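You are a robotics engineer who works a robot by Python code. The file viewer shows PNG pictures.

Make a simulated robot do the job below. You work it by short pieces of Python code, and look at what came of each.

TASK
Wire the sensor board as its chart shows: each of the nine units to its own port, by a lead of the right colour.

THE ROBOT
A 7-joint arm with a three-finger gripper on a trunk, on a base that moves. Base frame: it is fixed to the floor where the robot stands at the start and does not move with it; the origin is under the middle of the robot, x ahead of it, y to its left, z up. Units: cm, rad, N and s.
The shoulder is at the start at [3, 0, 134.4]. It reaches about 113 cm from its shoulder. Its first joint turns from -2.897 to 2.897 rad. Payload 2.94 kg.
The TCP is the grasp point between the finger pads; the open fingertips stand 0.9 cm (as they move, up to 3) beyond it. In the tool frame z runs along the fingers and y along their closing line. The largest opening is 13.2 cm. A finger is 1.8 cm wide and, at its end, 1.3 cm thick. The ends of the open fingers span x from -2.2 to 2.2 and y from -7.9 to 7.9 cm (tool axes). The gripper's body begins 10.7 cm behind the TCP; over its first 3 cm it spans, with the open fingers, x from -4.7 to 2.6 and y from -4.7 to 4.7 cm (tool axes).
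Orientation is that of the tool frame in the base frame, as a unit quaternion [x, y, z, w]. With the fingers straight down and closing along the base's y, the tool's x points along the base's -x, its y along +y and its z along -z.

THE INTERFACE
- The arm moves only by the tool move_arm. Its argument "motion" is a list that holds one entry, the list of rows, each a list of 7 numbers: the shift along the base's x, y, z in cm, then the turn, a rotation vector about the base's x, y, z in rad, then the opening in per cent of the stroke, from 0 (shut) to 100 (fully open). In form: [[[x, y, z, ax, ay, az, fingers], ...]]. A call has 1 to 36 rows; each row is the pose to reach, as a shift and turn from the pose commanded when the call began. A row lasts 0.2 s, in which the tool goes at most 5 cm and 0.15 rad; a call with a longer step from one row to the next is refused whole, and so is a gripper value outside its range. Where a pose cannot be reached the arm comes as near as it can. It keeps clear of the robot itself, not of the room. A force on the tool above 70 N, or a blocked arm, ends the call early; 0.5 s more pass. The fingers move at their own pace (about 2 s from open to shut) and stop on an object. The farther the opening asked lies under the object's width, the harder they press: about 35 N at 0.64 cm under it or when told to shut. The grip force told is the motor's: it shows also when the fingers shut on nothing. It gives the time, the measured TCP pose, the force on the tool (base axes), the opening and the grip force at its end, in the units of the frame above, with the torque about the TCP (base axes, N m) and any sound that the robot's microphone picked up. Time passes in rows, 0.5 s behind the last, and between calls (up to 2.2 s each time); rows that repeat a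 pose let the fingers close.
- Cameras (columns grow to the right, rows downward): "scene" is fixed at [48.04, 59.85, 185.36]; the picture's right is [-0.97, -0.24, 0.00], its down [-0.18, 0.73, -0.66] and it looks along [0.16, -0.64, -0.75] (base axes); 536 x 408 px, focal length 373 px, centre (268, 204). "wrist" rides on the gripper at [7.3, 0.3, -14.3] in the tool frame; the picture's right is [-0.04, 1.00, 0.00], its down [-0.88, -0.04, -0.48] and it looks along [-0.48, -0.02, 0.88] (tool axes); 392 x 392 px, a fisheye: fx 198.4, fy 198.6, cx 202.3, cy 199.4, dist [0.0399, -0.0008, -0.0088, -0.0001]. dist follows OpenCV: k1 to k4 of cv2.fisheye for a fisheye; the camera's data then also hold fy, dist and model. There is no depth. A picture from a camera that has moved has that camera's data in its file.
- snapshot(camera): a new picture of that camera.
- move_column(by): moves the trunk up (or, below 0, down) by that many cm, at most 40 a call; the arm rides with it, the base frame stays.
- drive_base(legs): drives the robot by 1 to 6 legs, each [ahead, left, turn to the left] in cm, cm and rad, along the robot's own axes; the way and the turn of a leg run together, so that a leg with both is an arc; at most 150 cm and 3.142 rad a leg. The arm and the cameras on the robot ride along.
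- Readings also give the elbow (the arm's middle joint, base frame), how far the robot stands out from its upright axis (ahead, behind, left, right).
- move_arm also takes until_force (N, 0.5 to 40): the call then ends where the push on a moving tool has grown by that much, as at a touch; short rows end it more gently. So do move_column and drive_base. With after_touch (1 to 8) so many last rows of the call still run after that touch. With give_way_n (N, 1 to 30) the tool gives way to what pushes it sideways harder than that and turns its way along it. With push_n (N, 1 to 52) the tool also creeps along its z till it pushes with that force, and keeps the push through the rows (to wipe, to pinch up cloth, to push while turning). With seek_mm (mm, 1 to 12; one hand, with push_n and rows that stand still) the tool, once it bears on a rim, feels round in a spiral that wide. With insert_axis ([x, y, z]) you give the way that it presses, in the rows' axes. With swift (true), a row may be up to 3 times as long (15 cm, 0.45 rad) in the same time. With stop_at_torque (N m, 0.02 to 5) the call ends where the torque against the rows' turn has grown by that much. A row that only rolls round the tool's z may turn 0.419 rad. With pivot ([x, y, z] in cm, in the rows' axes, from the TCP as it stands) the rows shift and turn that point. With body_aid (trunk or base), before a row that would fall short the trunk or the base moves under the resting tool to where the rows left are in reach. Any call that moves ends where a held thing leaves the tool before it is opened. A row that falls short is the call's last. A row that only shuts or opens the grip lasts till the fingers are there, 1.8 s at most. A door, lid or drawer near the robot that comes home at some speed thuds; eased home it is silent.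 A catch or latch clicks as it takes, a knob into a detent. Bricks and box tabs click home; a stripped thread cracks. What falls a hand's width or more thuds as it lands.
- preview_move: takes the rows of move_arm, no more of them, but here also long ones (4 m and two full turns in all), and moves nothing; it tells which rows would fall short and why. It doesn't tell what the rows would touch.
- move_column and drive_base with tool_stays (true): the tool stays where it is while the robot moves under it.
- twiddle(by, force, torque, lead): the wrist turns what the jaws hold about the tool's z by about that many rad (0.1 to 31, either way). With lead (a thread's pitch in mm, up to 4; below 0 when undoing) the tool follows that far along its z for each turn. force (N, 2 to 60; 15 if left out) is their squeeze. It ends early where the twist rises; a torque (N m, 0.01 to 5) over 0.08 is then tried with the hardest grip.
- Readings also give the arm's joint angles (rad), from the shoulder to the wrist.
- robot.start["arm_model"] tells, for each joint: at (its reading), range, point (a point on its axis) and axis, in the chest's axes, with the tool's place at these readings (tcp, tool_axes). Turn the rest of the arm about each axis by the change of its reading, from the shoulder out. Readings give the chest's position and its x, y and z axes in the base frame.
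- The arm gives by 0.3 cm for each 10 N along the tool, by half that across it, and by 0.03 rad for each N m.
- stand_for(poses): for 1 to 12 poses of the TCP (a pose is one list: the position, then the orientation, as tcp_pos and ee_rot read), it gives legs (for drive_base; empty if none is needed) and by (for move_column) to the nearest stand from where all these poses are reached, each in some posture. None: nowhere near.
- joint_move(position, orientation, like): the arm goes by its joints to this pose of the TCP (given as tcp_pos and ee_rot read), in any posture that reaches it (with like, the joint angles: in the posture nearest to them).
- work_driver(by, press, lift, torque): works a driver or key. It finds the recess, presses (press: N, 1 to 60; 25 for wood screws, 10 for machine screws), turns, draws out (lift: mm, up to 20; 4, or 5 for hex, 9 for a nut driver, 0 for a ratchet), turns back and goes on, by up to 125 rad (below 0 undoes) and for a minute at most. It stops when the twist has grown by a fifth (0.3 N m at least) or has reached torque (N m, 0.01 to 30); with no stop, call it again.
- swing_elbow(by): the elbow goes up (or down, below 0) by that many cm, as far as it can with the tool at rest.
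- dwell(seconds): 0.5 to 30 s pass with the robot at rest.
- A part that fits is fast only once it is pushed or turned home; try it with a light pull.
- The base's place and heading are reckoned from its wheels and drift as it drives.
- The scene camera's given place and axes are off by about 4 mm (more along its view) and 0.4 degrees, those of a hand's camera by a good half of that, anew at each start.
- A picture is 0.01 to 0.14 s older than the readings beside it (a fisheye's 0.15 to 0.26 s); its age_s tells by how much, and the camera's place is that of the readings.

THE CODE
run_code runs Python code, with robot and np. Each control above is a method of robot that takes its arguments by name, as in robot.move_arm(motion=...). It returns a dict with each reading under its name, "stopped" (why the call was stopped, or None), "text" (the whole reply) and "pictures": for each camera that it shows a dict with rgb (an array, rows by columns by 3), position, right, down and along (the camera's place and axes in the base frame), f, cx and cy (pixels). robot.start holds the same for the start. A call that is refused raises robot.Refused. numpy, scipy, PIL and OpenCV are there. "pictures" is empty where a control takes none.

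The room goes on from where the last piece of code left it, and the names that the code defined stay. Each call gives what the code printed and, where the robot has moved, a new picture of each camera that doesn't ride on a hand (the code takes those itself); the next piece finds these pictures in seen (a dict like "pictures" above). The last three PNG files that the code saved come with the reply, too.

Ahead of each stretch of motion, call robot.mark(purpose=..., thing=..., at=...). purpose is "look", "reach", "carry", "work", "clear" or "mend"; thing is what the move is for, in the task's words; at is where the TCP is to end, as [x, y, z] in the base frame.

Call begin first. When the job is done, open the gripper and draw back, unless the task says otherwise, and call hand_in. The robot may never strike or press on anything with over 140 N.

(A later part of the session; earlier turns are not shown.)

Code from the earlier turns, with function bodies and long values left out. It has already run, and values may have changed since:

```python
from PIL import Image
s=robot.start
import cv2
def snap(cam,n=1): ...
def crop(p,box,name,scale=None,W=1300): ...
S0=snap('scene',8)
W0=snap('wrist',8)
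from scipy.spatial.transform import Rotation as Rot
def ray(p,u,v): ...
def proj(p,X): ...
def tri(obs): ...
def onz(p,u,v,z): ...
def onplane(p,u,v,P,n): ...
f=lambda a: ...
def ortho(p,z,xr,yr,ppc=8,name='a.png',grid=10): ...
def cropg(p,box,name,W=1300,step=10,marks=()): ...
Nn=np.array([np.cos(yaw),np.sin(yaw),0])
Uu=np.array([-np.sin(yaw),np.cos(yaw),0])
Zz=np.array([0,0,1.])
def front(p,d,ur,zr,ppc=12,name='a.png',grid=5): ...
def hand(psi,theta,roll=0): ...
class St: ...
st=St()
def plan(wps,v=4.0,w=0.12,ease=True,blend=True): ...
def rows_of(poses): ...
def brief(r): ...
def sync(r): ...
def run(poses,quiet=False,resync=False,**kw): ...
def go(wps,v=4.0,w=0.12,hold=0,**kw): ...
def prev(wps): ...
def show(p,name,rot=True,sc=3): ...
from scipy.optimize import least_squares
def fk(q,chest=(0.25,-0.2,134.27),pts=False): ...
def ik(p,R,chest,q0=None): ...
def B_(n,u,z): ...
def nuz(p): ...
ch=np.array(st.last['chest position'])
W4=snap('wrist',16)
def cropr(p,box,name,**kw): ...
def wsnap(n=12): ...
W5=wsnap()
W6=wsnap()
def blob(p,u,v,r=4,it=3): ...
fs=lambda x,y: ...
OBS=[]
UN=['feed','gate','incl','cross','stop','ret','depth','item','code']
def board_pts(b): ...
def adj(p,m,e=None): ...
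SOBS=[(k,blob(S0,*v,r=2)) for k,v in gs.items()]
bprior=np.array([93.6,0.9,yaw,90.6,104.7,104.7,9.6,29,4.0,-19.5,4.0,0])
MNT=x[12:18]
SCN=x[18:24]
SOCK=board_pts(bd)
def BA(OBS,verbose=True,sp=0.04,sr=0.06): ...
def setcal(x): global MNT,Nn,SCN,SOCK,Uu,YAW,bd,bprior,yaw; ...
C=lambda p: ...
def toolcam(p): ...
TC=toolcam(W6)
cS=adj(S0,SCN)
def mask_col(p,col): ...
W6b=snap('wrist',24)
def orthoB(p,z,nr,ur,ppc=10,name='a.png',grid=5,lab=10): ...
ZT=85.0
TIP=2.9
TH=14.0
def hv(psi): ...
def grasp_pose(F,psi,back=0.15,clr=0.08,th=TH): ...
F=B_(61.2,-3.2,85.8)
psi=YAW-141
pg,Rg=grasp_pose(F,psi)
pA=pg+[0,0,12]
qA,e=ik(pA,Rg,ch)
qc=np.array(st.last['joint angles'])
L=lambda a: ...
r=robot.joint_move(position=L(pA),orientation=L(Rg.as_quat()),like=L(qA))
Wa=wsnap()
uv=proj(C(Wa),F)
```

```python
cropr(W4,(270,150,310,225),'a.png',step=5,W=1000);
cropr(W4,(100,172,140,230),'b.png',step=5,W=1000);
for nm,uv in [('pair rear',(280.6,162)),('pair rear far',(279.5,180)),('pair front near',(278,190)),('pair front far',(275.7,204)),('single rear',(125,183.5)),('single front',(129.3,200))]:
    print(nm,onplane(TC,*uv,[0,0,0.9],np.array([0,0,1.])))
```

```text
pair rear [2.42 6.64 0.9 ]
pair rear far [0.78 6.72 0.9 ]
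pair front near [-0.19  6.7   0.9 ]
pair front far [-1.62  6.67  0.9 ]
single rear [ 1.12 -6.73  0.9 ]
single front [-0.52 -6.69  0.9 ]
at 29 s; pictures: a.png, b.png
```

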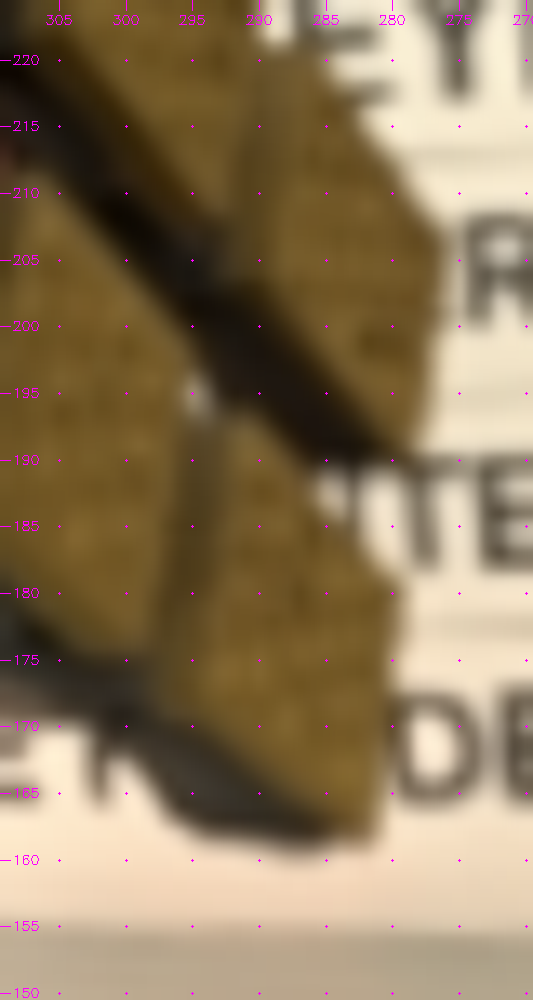

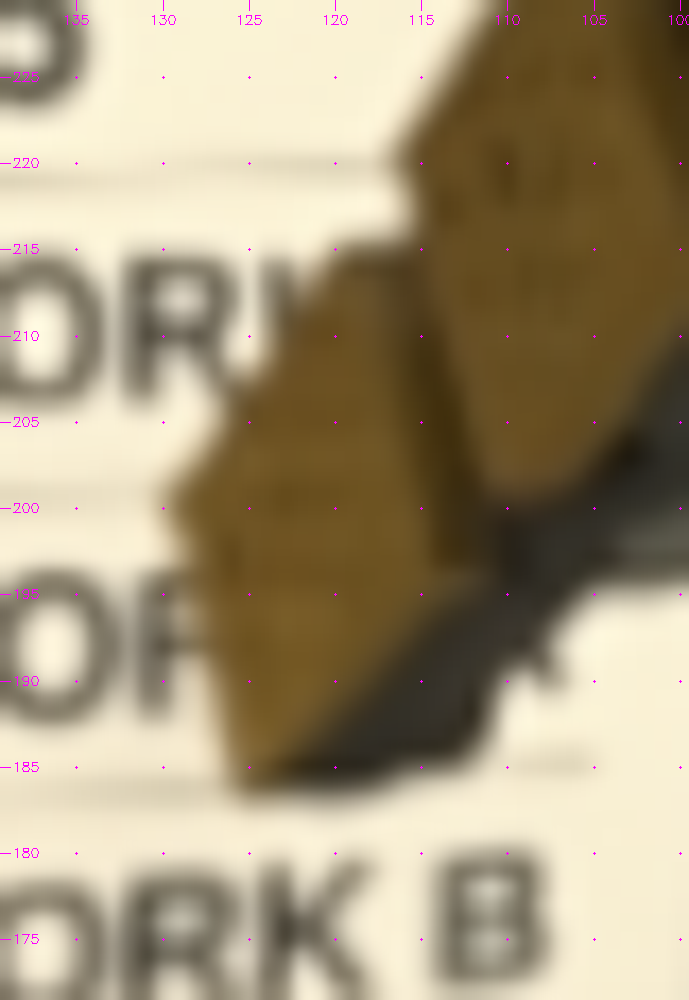

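```python
def camM(p):
    M=np.array([p['right'],p['down'],p['along']],float).T; uu,_,vt=np.linalg.svd(M); return uu@vt
W0['tcp']=np.array(s['tcp_pos']); W0['quat']=np.array(s['ee_rot'])
ts=[];Rs=[]
for p in (W0,W5,W6,Wa):
    R=Rot.from_quat(p['quat']).inv(); ts.append(R.apply(p['position']-p['tcp'])); Rs.append(R*Rot.from_matrix(camM(p)))
    with np.printoptions(precision=3): print(ts[-1],np.rad2deg(Rs[-1].as_rotvec()))
TCt=np.mean(ts,0); TCR=Rot.concatenate(Rs).mean()
def tool_of(p):
    R=Rot.from_matrix(camM(p))*TCR.inv(); return np.array(p['position'])-R.apply(TCt),R
def nomcam(p):
    M=TCR.as_matrix(); q=dict(p); q.update(position=TCt,right=M[:,0],down=M[:,1],along=M[:,2]); return q
NC=nomcam(W0)
FO=[((2.2,6.6,0.9),(281.2,161.2)),((0.4,6.6,0.9),(279,181)),((-0.4,6.6,0.9),(278.5,189.3)),((-2.2,6.6,0.9),(275.7,207.2)),((0.9,-6.6,0.9),(126,183)),((-0.9,-6.6,0.9),(130.2,201)),
((2.2,1.695,2.9),(220.5,155.2)),((0.4,1.695,2.9),(221,172.5)),((-0.4,1.695,2.9),(221,181.6)),((-2.2,1.695,2.9),(221,198)),((0.9,-1.695,2.9),(183.3,170.7)),((-0.9,-1.695,2.9),(185,188.5))]
def BA(OBS,verbose=True,sp=0.04,sr=0.06):
    pics=[]; 
    for p,_,_ in OBS:
        if not any(p is q for q in pics): pics.append(p)
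    idx=[[i for i,q in enumerate(pics) if q is p][0] for p,_,_ in OBS]
    def res(x):
        b=x[:12];m=x[12:18];sc=x[18:24];E=x[24:].reshape(-1,6); D=board_pts(b)
        cs=[adj(p,m,E[i]) for i,p in enumerate(pics)]
        r=[(proj(cs[i],D[k])-uv)/0.15 for i,(p,k,uv) in zip(idx,OBS)]
        c=adj(S0,sc); r+=[(proj(c,D[k])-uv)/0.3 for k,uv in SOBS]
        c=adj(NC,m); r+=[(proj(c,X)-np.array(uv))/1.0 for X,uv in FO]
        return np.r_[np.concatenate(r),m[:3]/np.deg2rad(0.25),m[3:]/0.25,sc[:3]/np.deg2rad(0.6),sc[3:]/1.0,(E[:,:3]/np.deg2rad(sr)).ravel(),(E[:,3:]/sp).ravel(),(b[4]-b[5])/0.05,b[11]/0.05,(b[6]-9.6)/0.005,(b[8]-4)/0.003,(b[10]-4)/0.003]
    o=least_squares(res,np.r_[bprior,np.zeros(12+6*len(pics))],loss='soft_l1',f_scale=2.0,x_scale='jac')
    cov=np.linalg.inv(o.jac.T@o.jac); sd=np.sqrt(np.diag(cov)); x=o.x
    if verbose:
        with np.printoptions(precision=3):
            print('board',x[:12],'yaw',np.rad2deg(x[2]));print('sd',sd[:5]);print('mount',np.rad2deg(x[12:15]),x[15:18],'sd',np.rad2deg(sd[12:15]),sd[15:18]); print('scene',np.rad2deg(x[18:21]),x[21:24])
            print('rms px',np.sqrt(np.mean((o.fun[:2*len(OBS)]*0.15)**2)))
            for e in x[24:].reshape(-1,6)[-4:]: print('  pic',np.rad2deg(e[:3]),e[3:])
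    return x
setcal(BA(OBS)); TC=adj(NC,MNT); cS=adj(S0,SCN)
print([ (proj(TC,X)-np.array(uv)).round(1).tolist() for X,uv in FO])
from scipy.special import ndtr
from scipy.spatial import ConvexHull
def sdpoly(P,G):
    h=ConvexHull(P); V=P[h.vertices]; E=np.roll(V,-1,0)-V
    D=G[:,None,:]-V[None]; t=np.clip((D*E).sum(-1)/(E*E).sum(-1),0,1)
    dist=np.linalg.norm(D-t[...,None]*E,axis=-1).min(1)
    ins=((G@h.equations[:,:2].T+h.equations[:,2]).max(1)<0)
    return np.where(ins,dist,-dist)
def frame(psi,pitch,roll=0): return Rot.from_euler('ZYX',[psi,-pitch,roll],degrees=True).as_matrix()
ang=np.linspace(0,2*np.pi,20,endpoint=False)
def ring(s_,r): return np.stack([np.full(20,s_),r*np.cos(ang),r*np.sin(ang)],1)
def rect(s_,w,h): return np.array([[s_,a*w/2,b*h/2] for a in(-1,1) for b in(-1,1)])
def alpha(p,col):
    I=p['rgb'].astype(float); R_,G_,B2=I[...,0],I[...,1],I[...,2]
    if col=='y': return ((R_+G_)/2-B2)/((R_+G_)/2+25)
    if col=='r': return (R_-G_)/(R_+25)
    if col=='b': return (B2-R_)/(B2+25)
def parts(kind,g):
    if kind=='round': r,Lb=g[:2]; return [np.vstack([ring(0,r),ring(-Lb,r)]),np.vstack([ring(-Lb,0.42),ring(-Lb-1.1,0.3)])]
    w,Lb,h=g[:3]; return [np.vstack([rect(0,w,h),rect(-Lb,w,h)]),np.vstack([rect(-Lb,.8,.8),rect(-Lb-1.1,.55,.55)])]
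def silres(c,A,G,kind,g,F,M,sig=0.8):
    sd=np.max([sdpoly(proj(c,F+P@M.T),G) for P in parts(kind,g)],0); m=ndtr(sd/sig)
    X=np.stack([m,1-m],1); co=np.linalg.lstsq(X,A,rcond=None)[0]
    return (X@co-A)/max(co[0]-co[1],0.15)
def window(c,col,kind,g,F,M,pad=4):
    P=proj(c,F+parts(kind,g)[0]@M.T); lo=np.floor(P.min(0)-pad-1).astype(int); hi=np.ceil(P.max(0)+pad+1).astype(int)
    H_,W_=c['rgb'].shape[:2]; lo=np.maximum(lo,0); hi=np.minimum(hi,[W_-1,H_-1])
    yy,xx=np.mgrid[lo[1]:hi[1]+1,lo[0]:hi[0]+1]; G=np.stack([xx.ravel(),yy.ravel()],1).astype(float)
    k=sdpoly(P,G)>-pad; G=G[k]; return alpha(c,col)[G[:,1].astype(int),G[:,0].astype(int)],G
def fitplug(cams,col,kind,g,F,psi,pitch=0,free='xyp',sig=0.8):
    x0=np.r_[F,psi,pitch,g]; ids=[{'x':0,'y':1,'z':2,'p':3,'t':4,'r':5,'l':6,'h':7}[k] for k in free]
    for it in range(3):
        ws=[window(c,col,kind,x0[5:],x0[:3],frame(x0[3],x0[4]),6 if it==0 else 3.5) for c in cams]
        def res(y):
            x=x0.copy(); x[ids]+=y-1
            return np.concatenate([silres(c,A,G,kind,x[5:],x[:3],frame(x[3],x[4]),sig*(2 if it==0 else 1)) for c,(A,G) in zip(cams,ws)])
        o=least_squares(res,np.ones(len(ids)),diff_step=0.01,loss='soft_l1',f_scale=0.2); x0[ids]+=o.x-1
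    return x0,np.sqrt(np.mean(o.fun**2))
ca=C(Wa)
for uv,ps in [((202,144),psi),((173,146),psi),(fs(828,845),psi+25),(fs(895,805),psi+15)]:
    x,e=fitplug([ca],'y','round',[0.78,3.0],onz(ca,*uv,85.55),ps,free='xyprl'); print(x,e)
```

```text
[  7.24   0.36 -14.35] [-21.862 -22.738  90.379]
[  7.227   0.358 -14.357] [-21.914 -22.825  90.384]
[  7.326   0.295 -14.332] [-21.899 -22.799  90.313]
[  7.358   0.336 -14.329] [-22.023 -22.787  90.404]
board [ 93.316   2.572  -0.199  90.931 104.95  104.909   9.601  30.575   4.    -18.448   4.      0.026] yaw -11.380058538997886
sd [0.073 0.222 0.003 0.062 0.058]
mount [ 0.078 -0.195  0.482] [-0.038  0.17   0.025] sd [0.134 0.153 0.054] [0.052 0.048 0.069]
scene [-0.174  0.473  0.262] [-0.394 -0.041  0.783]
rms px 0.06651348058384875
  pic [-0.003 -0.082  0.101] [0.037 0.072 0.039]
  pic [ 0.004  0.065 -0.037] [-0.053 -0.02  -0.03 ]
  pic [-0.04  -0.005 -0.036] [ 0.01  -0.037 -0.006]
[[-1.0, -0.1], [-0.9, -0.2], [-1.4, -0.2], [-1.0, -0.7], [0.9, -0.2], [0.9, -0.2], [-0.2, 0.5], [-0.4, 1.8], [-0.2, 0.5], [-0.1, 0.8], [0.7, 0.3], [0.6, 0.1]]
[  59.56  -15.     85.55 -152.22    0.      0.82    2.75] 0.08855950839821435
[  57.45  -11.1    85.55 -152.61    0.      0.81    2.76] 0.09593040343400451
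[  59.77   -1.36   85.55 -124.31    0.      0.78    2.94] 0.12589745925944576
[  56.79    1.75   85.55 -134.36    0.      0.76    2.79] 0.1281921995799072
at 29 s; pictures: none, as the robot has not moved
```

```python
GR=[0.8,2.8]
x,e=fitplug([ca],'y','round',GR,onz(ca,202,144,85.8),psi,free='xyp'); print(x,e)
F=x[:3]; psi=x[3]; pg,Rg=grasp_pose(F,psi,back=0.1)
go([(pg+[0,0,1.2],Rg,20)],v=3.0)
Wb=wsnap(); cb=C(Wb); print(tool_of(Wb)[0]-Wb['tcp'])
x,e=fitplug([ca,cb],'y','round',GR,F,psi,free='xyzprl'); print(x,e)
x,e=fitplug([cb],'y','round',GR,F,psi,free='xyp'); print(x,e)
def outline(c,kind,g,F,M):
    out=[]
    for P in parts(kind,g):
        Q=proj(c,F+P@M.T); h=ConvexHull(Q); out.append(Q[np.r_[h.vertices,h.vertices[0]]])
    return out
cropr(Wb,(165,130,245,210),'a.png',step=5,W=1000,lines=outline(cb,'round',GR,x[:3],frame(x[3],0)));
```

```text
[  59.65  -14.95   85.8  -152.33    0.      0.8     2.8 ] 0.08986654900830389
t 30.5 tcp [62.27, -13.55, 89.6] F [0.3, 0.7, 0.2] T [-0.03, 0.01, 0.0] w 2.6 gf 0.0 stop None
   q [0.079, 0.478, 0.866, 1.592, -0.307, 0.428, 2.875] elbow [54.68, -9.6, 155.5] chest [19.63, -7.06, 134.5] joints allow a turn about the tool's z of: [0.175, -5.934]
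   err [ 0.02  0.04 -0.03] [ 0.1  -0.02 -0.29]
[-0.14  0.04  0.05]
[  59.4   -15.06   85.07 -152.31    0.      0.8     2.73] 0.09483613779186398
[  59.9   -14.81   85.8  -152.14    0.      0.8     2.8 ] 0.1275223257859885
at 31 s; pictures: scene, a.png
```

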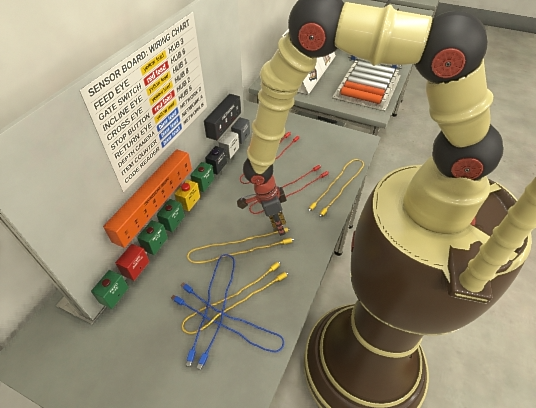

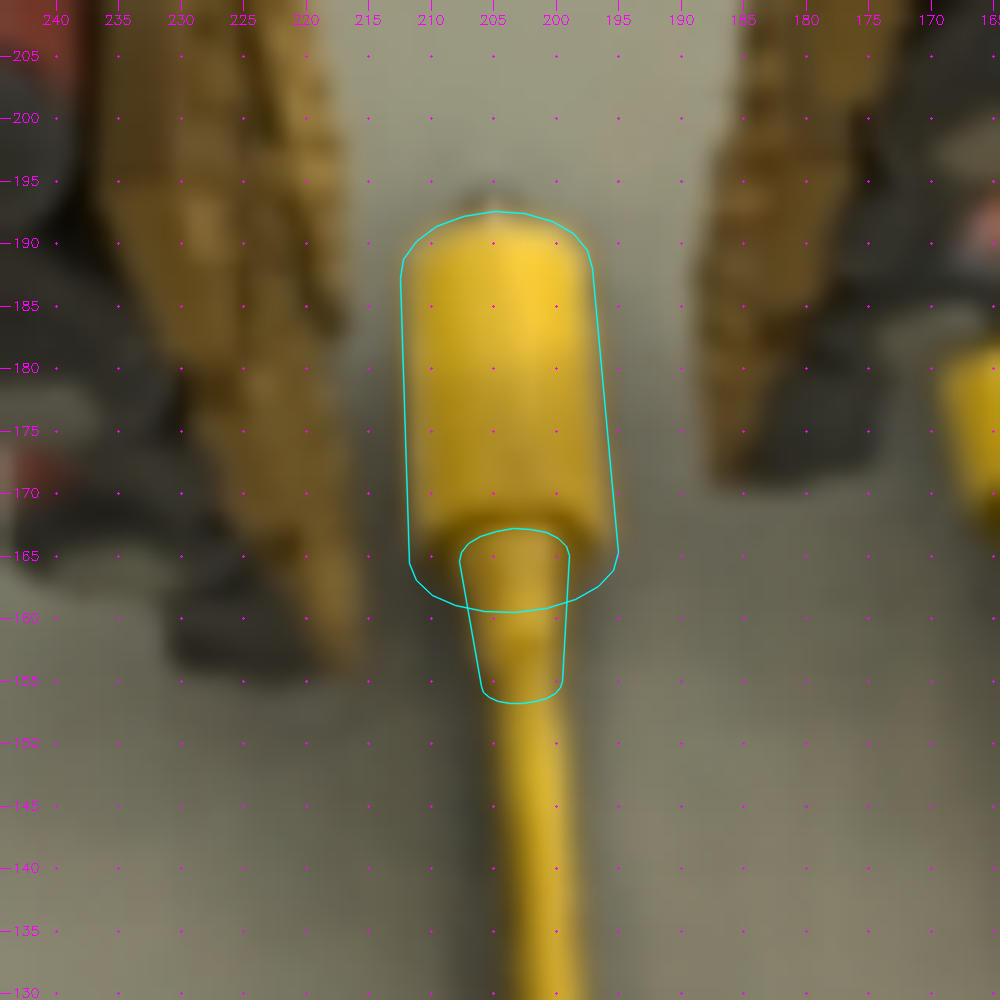

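```python
pg2=pg-0.15*hv(psi)
ps=[(pg2+[0,0,z],Rg,20) for z in [0.8,0.5]+list(np.arange(0.35,-0.9,-0.08))]
r=run(ps,until_force=2.5)
print(r['text']); print(pg2)
```

```text
t 33.1 tcp [62.36, -13.62, 88.33] F [-0.2, -1.1, 2.4] T [-0.03, 0.0, -0.01] w 2.6 gf 0.0 stop stopped in row 11: the force on the tool changed by as much as was asked; the commanded pose now lies on the row's line, as far along as the tool got
   q [0.077, 0.506, 0.873, 1.566, -0.316, 0.417, 2.889] elbow [55.78, -9.73, 154.45] chest [19.58, -7.06, 134.5] joints allow a turn about the tool's z of: [0.175, -5.934] | stopped in row 11: the force on the tool changed by as much as was asked; the commanded pose now lies on the row's line, as far along as the tool got
   err [-0.02 -0.1   0.75] [ 0.15 -0.12 -0.17]
time_s: 33.1
tcp_pos: [62.36, -13.62, 88.33]
ee_rot: [0.964, 0.236, -0.117, 0.028]
force: [-0.2, -1.1, 2.4]
torque: [-0.03, 0.0, -0.01]
gripper_width: 2.6
gripper_force: 0.0
joint angles: [0.077, 0.506, 0.873, 1.566, -0.316, 0.417, 2.889]
elbow: [55.78, -9.73, 154.45]
joints allow a turn about the tool's z of: [0.175, -5.934]
trunk travel left (down, up): [-41.0, 13.0]
robot x, y, heading: [19.3, -7.15, -0.002]
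stands out: [55.7, 30.0, 27.0, 27.0]
chest position: [19.58, -7.06, 134.5]
chest axes: [[1.0, -0.0007, -0.0046], [0.0007, 1.0, -0.0005], [0.0046, 0.0005, 1.0]]
stopped in row 11: the force on the tool changed by as much as was asked; the commanded pose now lies on the row's line, as far along as the tool got
[ 62.38 -13.52  88.43]
at 33 s; pictures: scene
```

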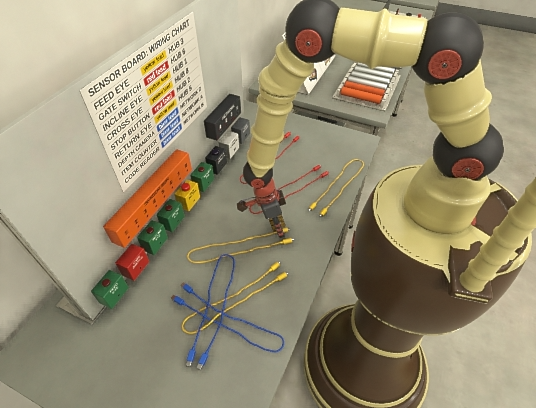

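```python
st.p=np.r_[pg2[:2],88.30]; st.R=Rg
Wc=wsnap()
r=run([(st.p+[0,0,0.04],Rg,0)]*3)
Wd=wsnap(); 
def duo(ps,box,name,**kw):
    Image.fromarray(np.hstack([cropr(p,box,None,**kw) for p in ps])).save(name)
duo([Wc,Wd],(170,135,240,215),'a.png',step=5,W=800)
print(tool_of(Wc)[0],tool_of(Wd)[0])
```

```text
t 34.7 tcp [62.36, -13.59, 88.28] F [-0.9, 0.8, 0.7] T [0.03, 0.01, -0.02] w 1.45 gf 34.9 stop None
   q [0.077, 0.506, 0.873, 1.566, -0.316, 0.417, 2.889] elbow [55.78, -9.73, 154.45] chest [19.6, -7.05, 134.5] mean force: [0.08, 0.17, -0.26] | joints allow a turn about the tool's z of: [0.175, -5.934]
   err [-0.02 -0.07 -0.06] [ 0.12 -0.01 -0.17]
[ 62.35 -13.5   88.36] [ 62.25 -13.51  88.31]
at 35 s; pictures: scene, a.png
```

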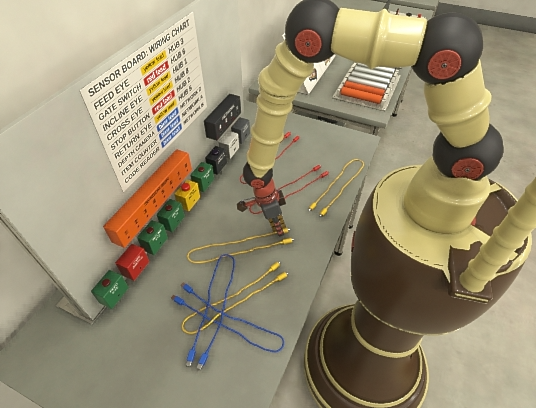

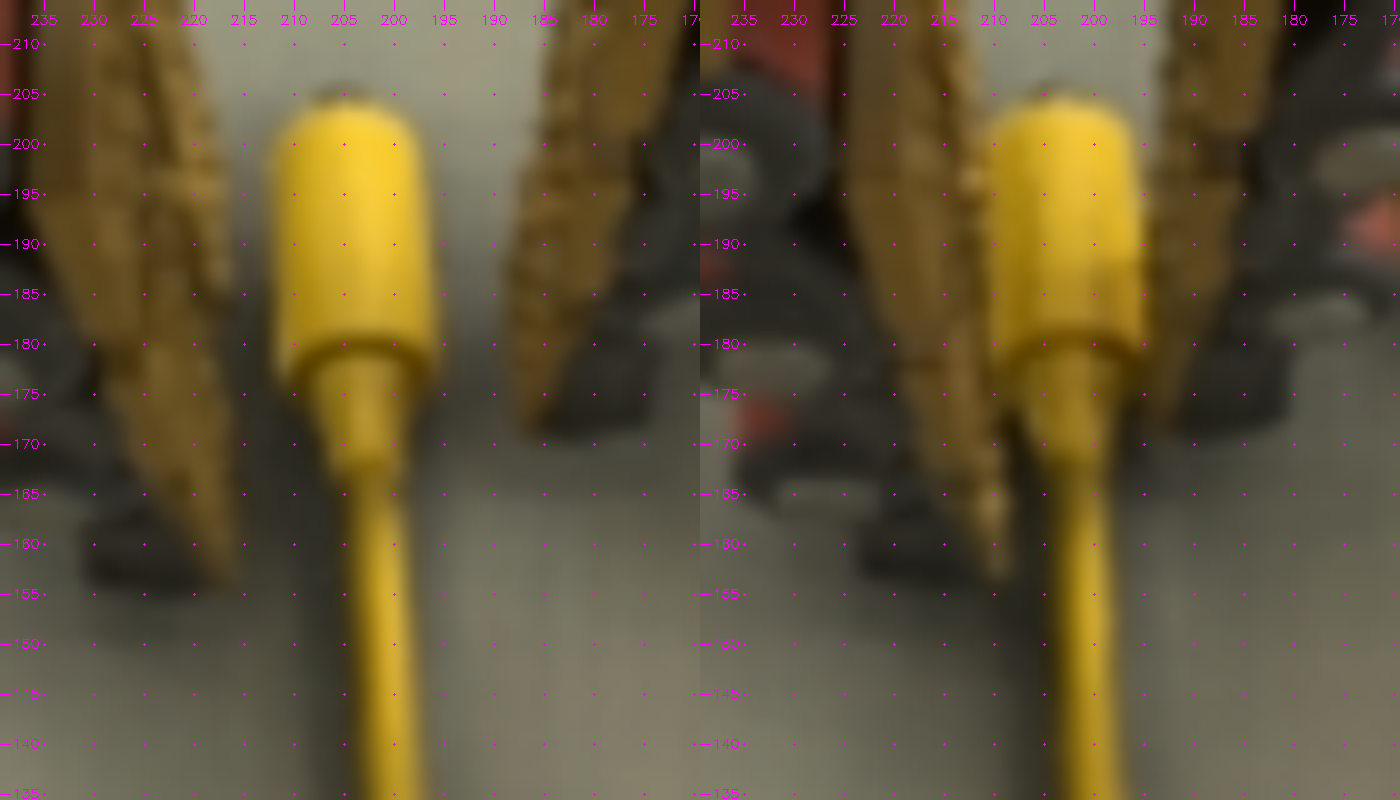

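```python
t_=np.deg2rad(TH)
AXT=np.array([-np.cos(t_),0,np.sin(t_)])      # plug axis in the tool frame
UPT=np.array([-np.sin(t_),0,-np.cos(t_)])     # world up in the tool frame
def inhand(vfront,vrear,hc,r):
    """hc: height of the plug axis relative to the TCP; returns the front centre in the tool frame"""
    a=onplane(TC,203,vfront,(hc+r)*UPT,UPT); b=onplane(TC,202,vrear,(hc+r)*UPT,UPT)
    print('top front',a,'s',round(a@AXT,2),'top rear s',round(b@AXT,2),'finger corner s',round(np.array([-2.2,0,TIP])@AXT,2))
    return (a@AXT)*AXT+hc*UPT
FT=inhand(204.3,180.5,85.75-88.33,0.75); print(FT)
def ins_pose(sock,gap,FT,roll=0,th=TH):
    R=hand(YAW,th,roll); return np.array(sock)-gap*Nn-R.apply(FT),R
pS,RS=ins_pose(SOCK['cross'],2.6,FT)
wps=[(st.p+[0,0,5],Rg,0),(B_(68,0,98),hand(-110,TH),0),(pS-7*Nn+[0,0,2],hand(YAW-8,TH),0),(pS,RS,0)]
prev(wps); print(nuz(pS))
```

```text
top front [-2.51 -0.1   2.51] s 3.04 top rear s 0.13 finger corner s 2.84
[-2.33  0.    3.24]
every row is in reach
[87.68 12.17 93.51]
at 35 s; pictures: scene
```

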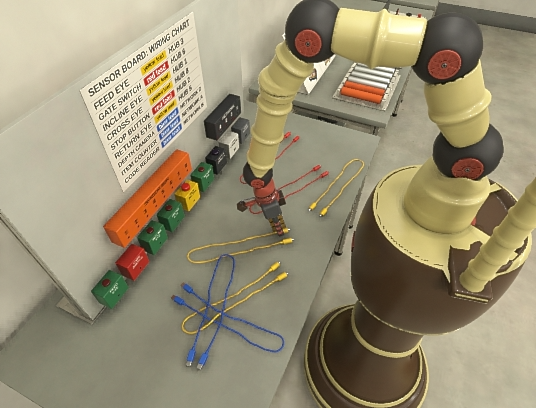

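```python
robot.mark(purpose='carry',thing='yellow lead, first plug, to the cross eye',at=L(pS+2.6*Nn))
go(wps,v=3.0,w=0.13)
We=wsnap(); ce=C(We); show(We,'a.png')
uv=proj(ce,SOCK['cross']); b=blob(We,*uv,r=5); print(uv,b,tool_of(We)[0]-pS)
cropr(We,(165,150,245,250),'b.png',step=5,W=1000,marks=[uv]);
```

```text
t 39.8 tcp [88.44, -5.36, 93.6] F [0.5, 1.0, -0.6] T [0.0, -0.03, -0.01] w 1.45 gf 35.2 stop None
   q [-0.049, 0.869, 0.206, 1.648, -0.311, 0.183, 0.546] elbow [60.58, -5.47, 155.87] chest [19.8, -6.94, 134.5] joints allow a turn about the tool's z of: [2.443, -3.491]
   err [0.09 0.01 0.09] [ 0.12 -0.22 -0.17]
[204.75 215.68] [205.33 214.62] [0.04 0.01 0.08]
at 40 s; pictures: scene, a.png, b.png
```

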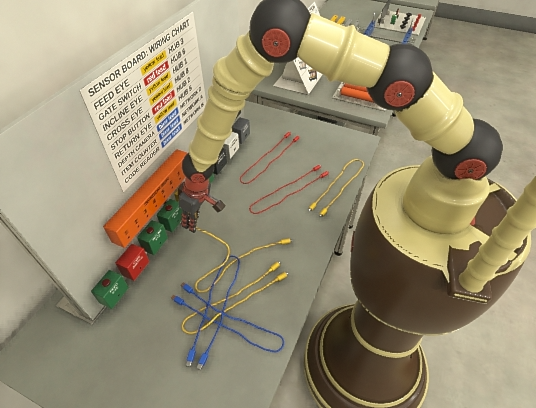

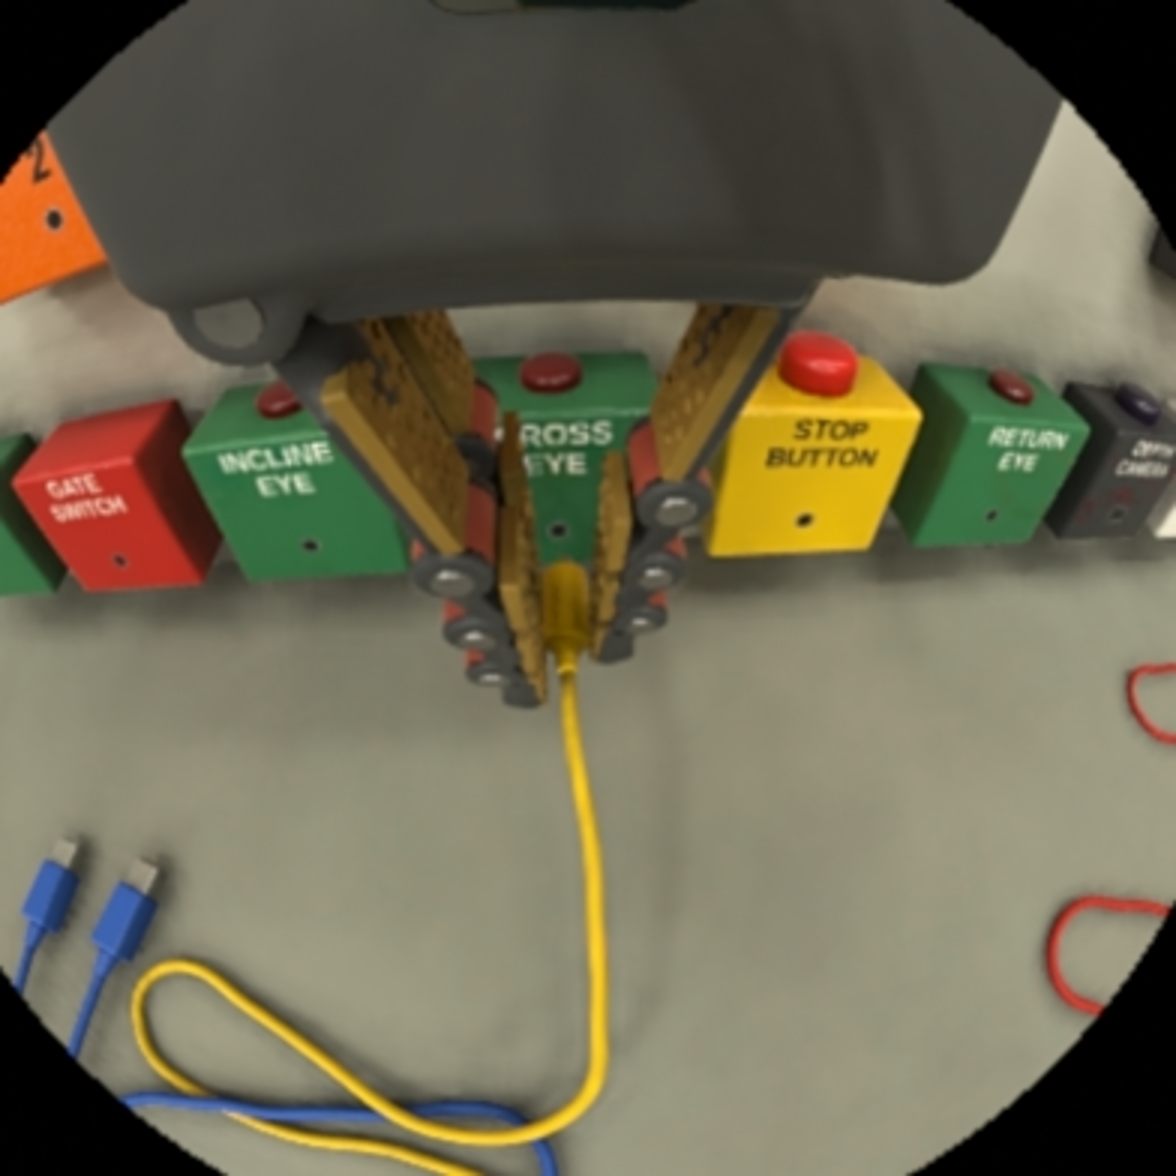

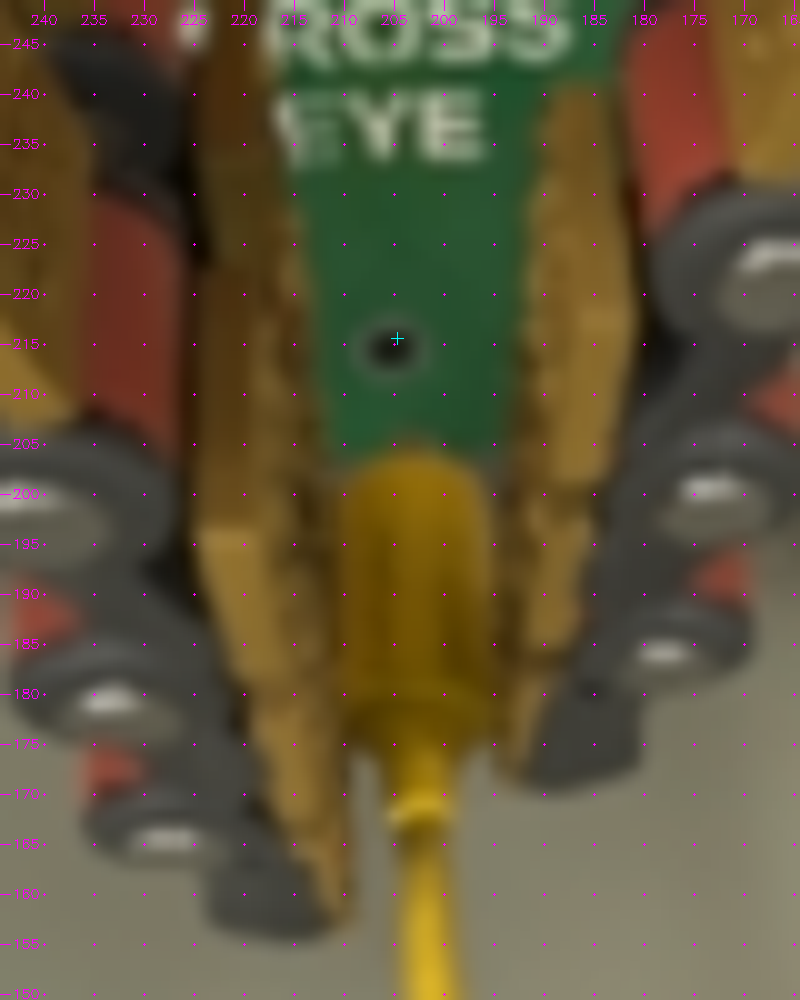

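```python
def findsock(p,keys,maxd=3.0):
    c=C(p); out=[]
    for k in keys:
        uv=proj(c,SOCK[k]); d=np.linalg.norm(SOCK[k]-c['position'])
        rad=(0.45 if (k[0]=='H' or k in UN[:6]) else 0.8)*198/d+1.0
        b=blob(p,*uv,r=int(round(rad)),it=5)
        if b is not None and np.linalg.norm(b-uv)<maxd: out.append((p,k,b)); print('  ',k,b,b-uv)
        else: print('  ',k,'not found',uv,b)
    return out
o=findsock(We,['gate','incl','cross','stop','ret','H2'])
OBS+=o; xx=BA(OBS); setcal(xx); TC=adj(NC,MNT); cS=adj(S0,SCN)
def rel_pose(p,obs):
    """true tool pose in the board's frame, from the sockets seen"""
    def res(e):
        c=adj(p,MNT,e); return np.r_[np.concatenate([(proj(c,SOCK[k])-uv)/0.2 for _,k,uv in obs]),e[:3]/np.deg2rad(0.12),e[3:]/0.1]
    e=least_squares(res,np.zeros(6),loss='soft_l1',f_scale=2.0,x_scale='jac').x
    q=adj(p,np.zeros(6),e); return tool_of(q)
FT=inhand(204.3,180.5,85.75-88.33,0.75)
print('plug centre px',proj(TC,FT-0.9*AXT),proj(TC,FT-2.5*AXT))
tp,tR=rel_pose(We,o); print('tool',tp-st.p,np.rad2deg((tR*st.R.inv()).as_rotvec()))
print('socket minus plug front (n,u,z)',nuz(SOCK['cross']-(tp+tR.apply(FT))))
```

```text
gate [351.5  204.55] [-0.09 -1.4 ]
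   incl [288.   209.52] [ 0.22 -1.35]
   cross [205.33 214.62] [ 0.58 -1.06]
   stop [123.3  218.06] [ 0.7 -0.7]
   ret [ 60.92 219.58] [ 0.62 -0.35]
   H2 [373.39 318.24] [ 0.71 -2.22]
board [ 93.334   2.356  -0.196  90.892 104.917 104.874   9.602  30.358   4.001 -18.668   4.      0.019] yaw -11.215321597923463
sd [0.054 0.15  0.002 0.058 0.055]
mount [ 0.063 -0.017  0.505] [-0.089  0.165  0.017] sd [0.115 0.094 0.053] [0.038 0.04  0.059]
scene [-0.175  0.357  0.146] [-0.164 -0.034  0.821]
rms px 0.06431540593670634
  pic [-0.029 -0.065  0.101] [0.06  0.085 0.008]
  pic [-0.038  0.104 -0.019] [-0.064 -0.006 -0.051]
  pic [-0.035  0.025 -0.018] [-0.008 -0.025 -0.018]
  pic [ 0.024 -0.031 -0.048] [ 0.01  -0.029  0.072]
top front [-2.51 -0.09  2.51] s 3.04 top rear s 0.13 finger corner s 2.84
plug centre px [203.37 192.32] [202.61 179.17]
tool [ 0.05 -0.02  0.16] [ 0.12 -0.24 -0.14]
socket minus plug front (n,u,z) [ 2.52  0.06 -0.21]
at 40 s; pictures: none, as the robot has not moved
```

```python
robot.mark(purpose='work',thing='plug into the cross eye socket',at=L(pS+2.52*Nn))
base=st.p+0.09*Uu-0.15*Zz; Rk=st.R; p_full=base+2.52*Nn
ps=[(base+d*Nn,Rk,0) for d in [0.5,1.0]+list(np.arange(1.2,2.9,0.1))]
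r=run(ps,until_force=5)
print('gap',(p_full-np.array(r['tcp_pos']))@Nn,'F nuz',nuz(r['force']))
Wf=wsnap(); cropr(Wf,(165,150,245,250),'b.png',step=5,W=900,marks=[proj(C(Wf),SOCK['cross'])]);
```

```text
t 42.8 tcp [90.05, -5.61, 93.43] F [-2.1, 1.1, 1.3] T [0.04, -0.01, 0.03] w 1.45 gf 34.8 stop stopped in row 12: the force on the tool changed by as much as was asked; the commanded pose now lies on the row's line, as far along as the tool got
   q [-0.042, 0.906, 0.182, 1.599, -0.248, 0.218, 0.475] elbow [61.32, -5.52, 155.18] chest [19.75, -6.92, 134.5] joints allow a turn about the tool's z of: [2.443, -3.491] | stopped in row 12: the force on the tool changed by as much as was asked; the commanded pose now lies on the row's line, as far along as the tool got
   err [-1.07  0.21  0.07] [0.23 0.01 0.08]
gap 0.8084808062449743 F nuz [-2.27  0.67  1.3 ]
at 43 s; pictures: scene, b.png
```

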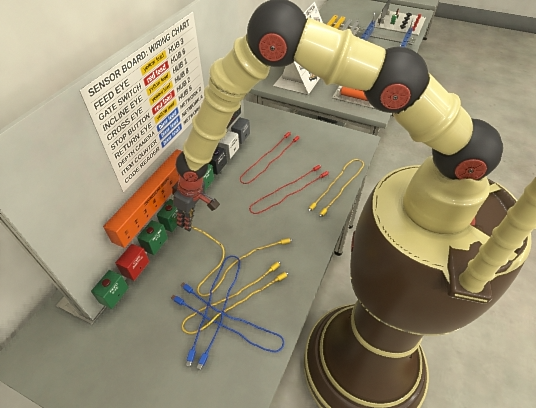

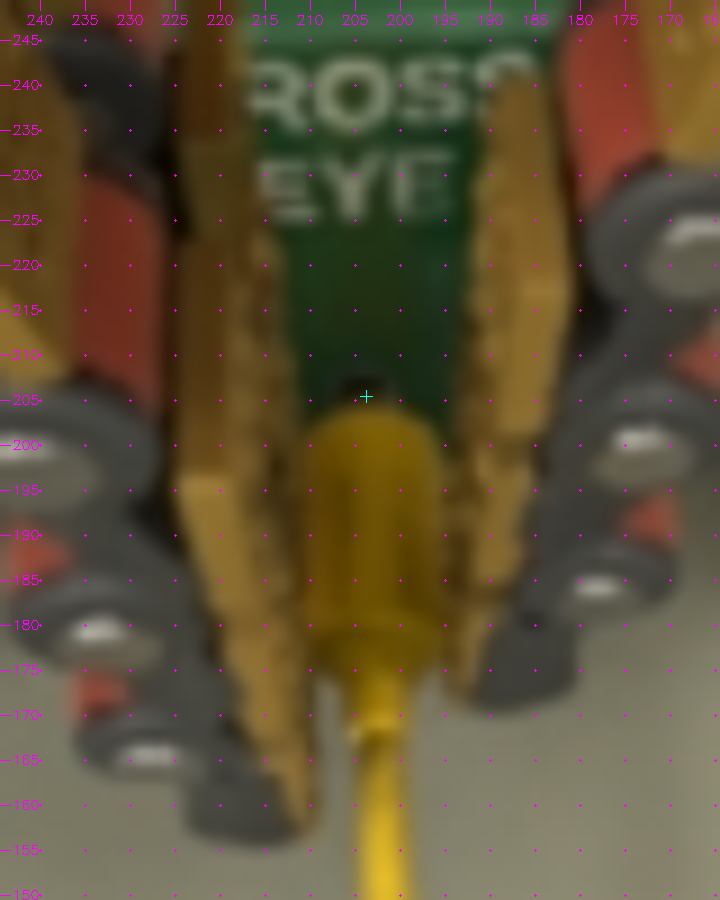

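```python
def oncmd(base,r,d=None):
    d=Nn if d is None else d
    return base+((np.array(r['tcp_pos'])-base)@d)*d
st.p=oncmd(base,r); st.R=Rk
r=robot.move_arm(motion=[[[0,0,0,0,0,0,0]]*8],push_n=15,seek_mm=3,insert_axis=L(Nn)); st.last=r; brief(r)
print('gap',(p_full-np.array(r['tcp_pos']))@Nn,'offset',nuz(np.array(r['tcp_pos'])-p_full),'F nuz',nuz(r['force']),np.rad2deg((Rot.from_quat(r['ee_rot'])*Rk.inv()).as_rotvec()))
Wg=wsnap(); cropr(Wg,(165,150,245,250),'b.png',step=5,W=900,marks=[proj(C(Wg),SOCK['cross'])],gamma=0.7);
```

```text
t 46.8 tcp [91.09, -5.65, 93.67] F [-3.7, 3.2, 2.1] T [0.05, 0.01, 0.08] w 1.4 gf 34.9 stop stopped in row 8: it sank and bears again, or is held from two sides; the commanded pose is now the measured one
   q [-0.035, 0.949, 0.141, 1.534, -0.119, 0.342, 0.337] elbow [61.9, -5.84, 154.41] chest [19.65, -6.87, 134.55] mean force: [-7.79, 2.92, 2.26] | joints allow a turn about the tool's z of: [2.618, -3.316] | the tool went since the first touch: [0.97, -0.07, 0.22] | heard: snap | stopped in row 8: it sank and bears again, or is held from two sides; the commanded pose is now the measured one
gap -0.21943836710626888 offset [0.22 0.16 0.31] F nuz [-4.25  2.42  2.1 ] [0.7  3.78 0.31]
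at 47 s; pictures: scene, b.png
```

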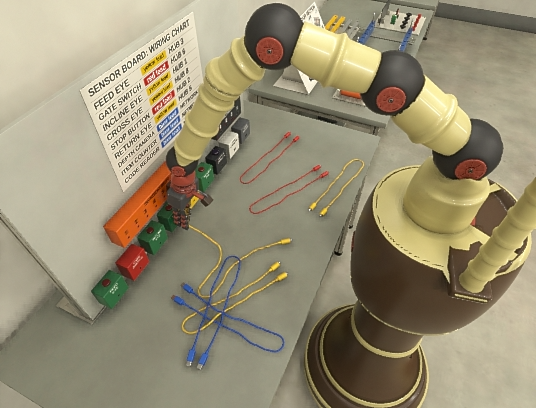

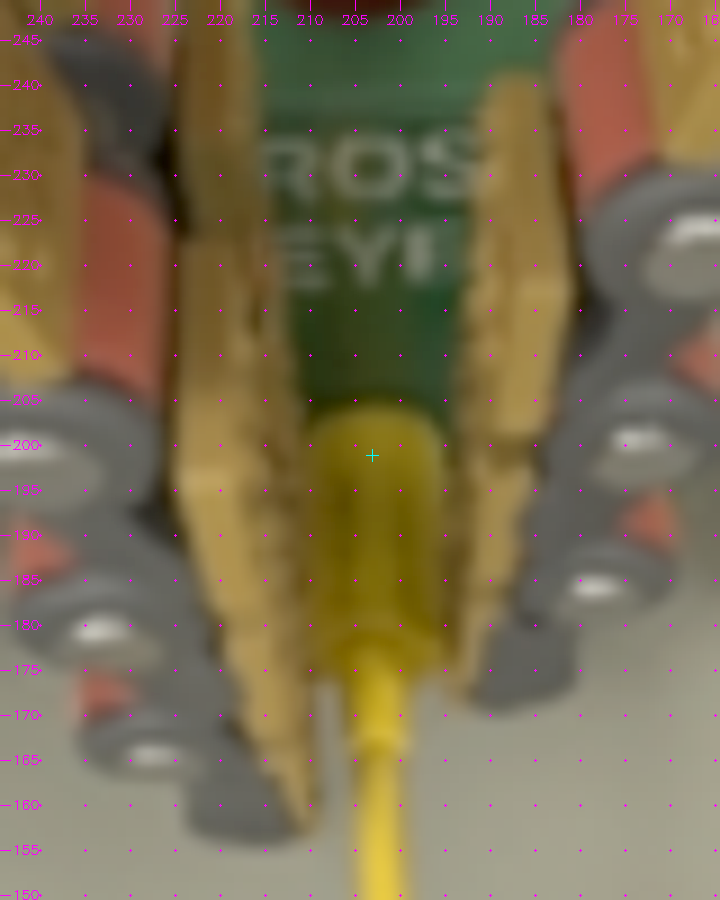

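```python
sync(r); p_in=st.p.copy()
r=run([(p_in-d*Nn,st.R,0) for d in (0.08,0.16,0.22,0.22,0.22)])
print(nuz(np.array(r['tcp_pos'])-p_in),nuz(r['mean force']))
```

```text
t 47.9 tcp [91.07, -5.64, 93.65] F [3.3, 0.1, 1.4] T [-0.06, -0.12, 0.07] w 1.4 gf 35.3 stop None
   q [-0.037, 0.941, 0.147, 1.545, -0.133, 0.33, 0.354] elbow [61.85, -5.66, 154.31] chest [19.84, -6.89, 134.53] mean force: [3.05, -0.75, 0.77] | joints allow a turn about the tool's z of: [2.618, -3.316]
   err [ 0.2  -0.03 -0.02] [-0.13 -0.33 -0.23]
[-0.02  0.01 -0.02] [ 3.14 -0.14  0.77]
at 48 s; pictures: scene
```

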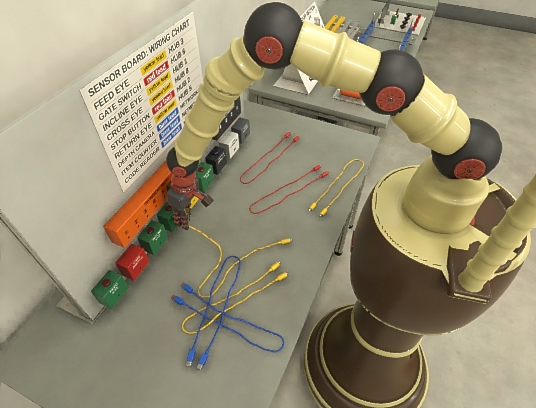

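```python
OPEN=20
def release(p_in):
    return run([(p_in,st.R,0),(p_in,st.R,OPEN),(p_in,st.R,OPEN)],quiet=True)
def away(p_in,up=4.5,back=3.5):
    return [(p_in+up*0.45*Zz-back*0.35*Nn,st.R,OPEN),(p_in+up*Zz-back*Nn,hand(YAW,TH),OPEN)]
GR=[0.8,2.8]; RR=0.75
def sceneplug(S,col,kind,g,n,u,psiB,z=85.75):
    c=adj(S,SCN); x,e=fitplug([c],col,kind,g,B_(n,u,z),YAW+psiB,free='xyp',sig=0.6); print('scene fit',nuz(x[:3]),x[3]-YAW,round(e,3)); return x[:3],x[3]
F,psi=sceneplug(S0,'r','round',GR,80.7,-50.6,-97)
pg,Rg=grasp_pose(F,psi,back=0.15,clr=0.0); print(pg)
robot.mark(purpose='clear',thing='yellow plug in the cross eye',at=L(p_in+4.5*Zz-3.5*Nn))
r=release(p_in); brief(r)
wps=away(p_in)+[(B_(80,-12,102),hand(YAW-35,TH),OPEN),(pg+[0,0,9],Rg,OPEN)]
prev(wps)
Wh=wsnap(); cropr(Wh,(165,150,245,250),'b.png',step=5,W=900,gamma=0.7);
```

```text
scene fit [ 80.51 -50.48  85.75] -102.16355635205701 0.09
[ 70.34 -62.44  88.35]
t 49.0 tcp [90.98, -5.7, 93.58] F [0.0, -0.1, -0.8] T [0.02, 0.01, 0.01] w 2.61 gf 0.0 stop None
   q [-0.037, 0.946, 0.145, 1.539, -0.134, 0.333, 0.356] elbow [61.91, -5.47, 154.2] chest [19.75, -6.96, 134.48] mean force: [-0.32, 0.03, 0.31] | joints allow a turn about the tool's z of: [2.618, -3.316]
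every row is in reach
at 49 s; pictures: scene, b.png
```

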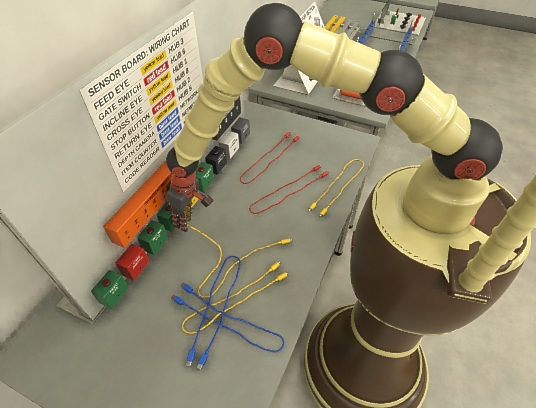

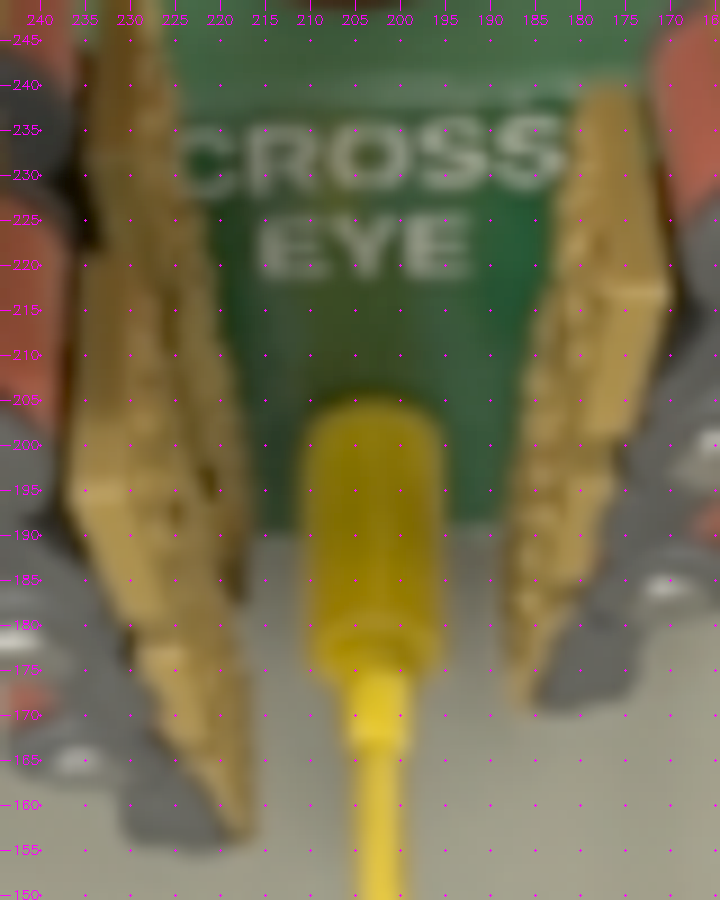

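```python
robot.mark(purpose='reach',thing='red lead for the stop button, first plug',at=L(pg))
go(wps,v=4.0,w=0.13)
def look_plug(col,kind,g,F,psi,z=85.75,name='b.png',free='xyp'):
    W=wsnap(); c=C(W); F=np.r_[F[:2],z]
    x,e=fitplug([c],col,kind,g,F,psi,free=free); print('wrist fit',nuz(x[:3]),'heading',round(x[3]-YAW,1),'pitch',round(x[4],1),x[5:],'rms',round(e,3),'moved',nuz(x[:3]-F))
    M=frame(x[3],x[4]); uv=proj(c,x[:3]-1.4*M[:,0])
    pg,Rg=grasp_pose(x[:3],x[3],back=0.15,clr=0); w=OPEN*0.132/2; foot=[]
    for x0,x1,sg in [(-2.2,2.2,1),(-0.9,0.9,-1)]:
        foot.append(proj(c,pg+Rg.apply([[x0,sg*w,TIP],[x1,sg*w,TIP],[x1,sg*(w+1.3),TIP],[x0,sg*(w+1.3),TIP],[x0,sg*w,TIP]])))
    a=cropr(W,(uv[0]-40,uv[1]-45,uv[0]+40,uv[1]+35),None,W=784,lines=outline(c,kind,x[5:],x[:3],M)+foot)
    b=np.array(Image.fromarray(W['rgb']).resize((784,784),Image.BICUBIC).rotate(180))
    Image.fromarray(np.hstack([b,cv2.resize(a,(784,784))])).save(name)
    return W,x
Wp,x=look_plug('r','round',GR,F,psi)
print(fitplug([C(Wp)],'r','round',GR,x[:3],x[3],free='xyprl'))
```

```text
t 53.9 tcp [70.38, -62.57, 97.25] F [-0.2, 0.7, 0.3] T [0.01, 0.01, -0.02] w 2.61 gf 0.1 stop None
   q [0.77, 0.922, 0.29, 1.215, -0.384, 0.658, 1.51] elbow [50.82, -35.06, 152.0] chest [19.55, -7.59, 134.46] joints allow a turn about the tool's z of: [1.396, -4.538]
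   err [ 0.04 -0.13 -0.1 ] [-0.18  0.03 -0.13]
wrist fit [ 80.57 -50.32  85.75] heading -102.3 pitch 0.0 [0.8 2.8] rms 0.079 moved [0.06 0.16 0.  ]
(array([  69.25,  -65.03,   85.75, -113.54,    0.  ,    0.77,    2.72]), np.float64(0.06838063478134236))
at 54 s; pictures: scene, b.png
```

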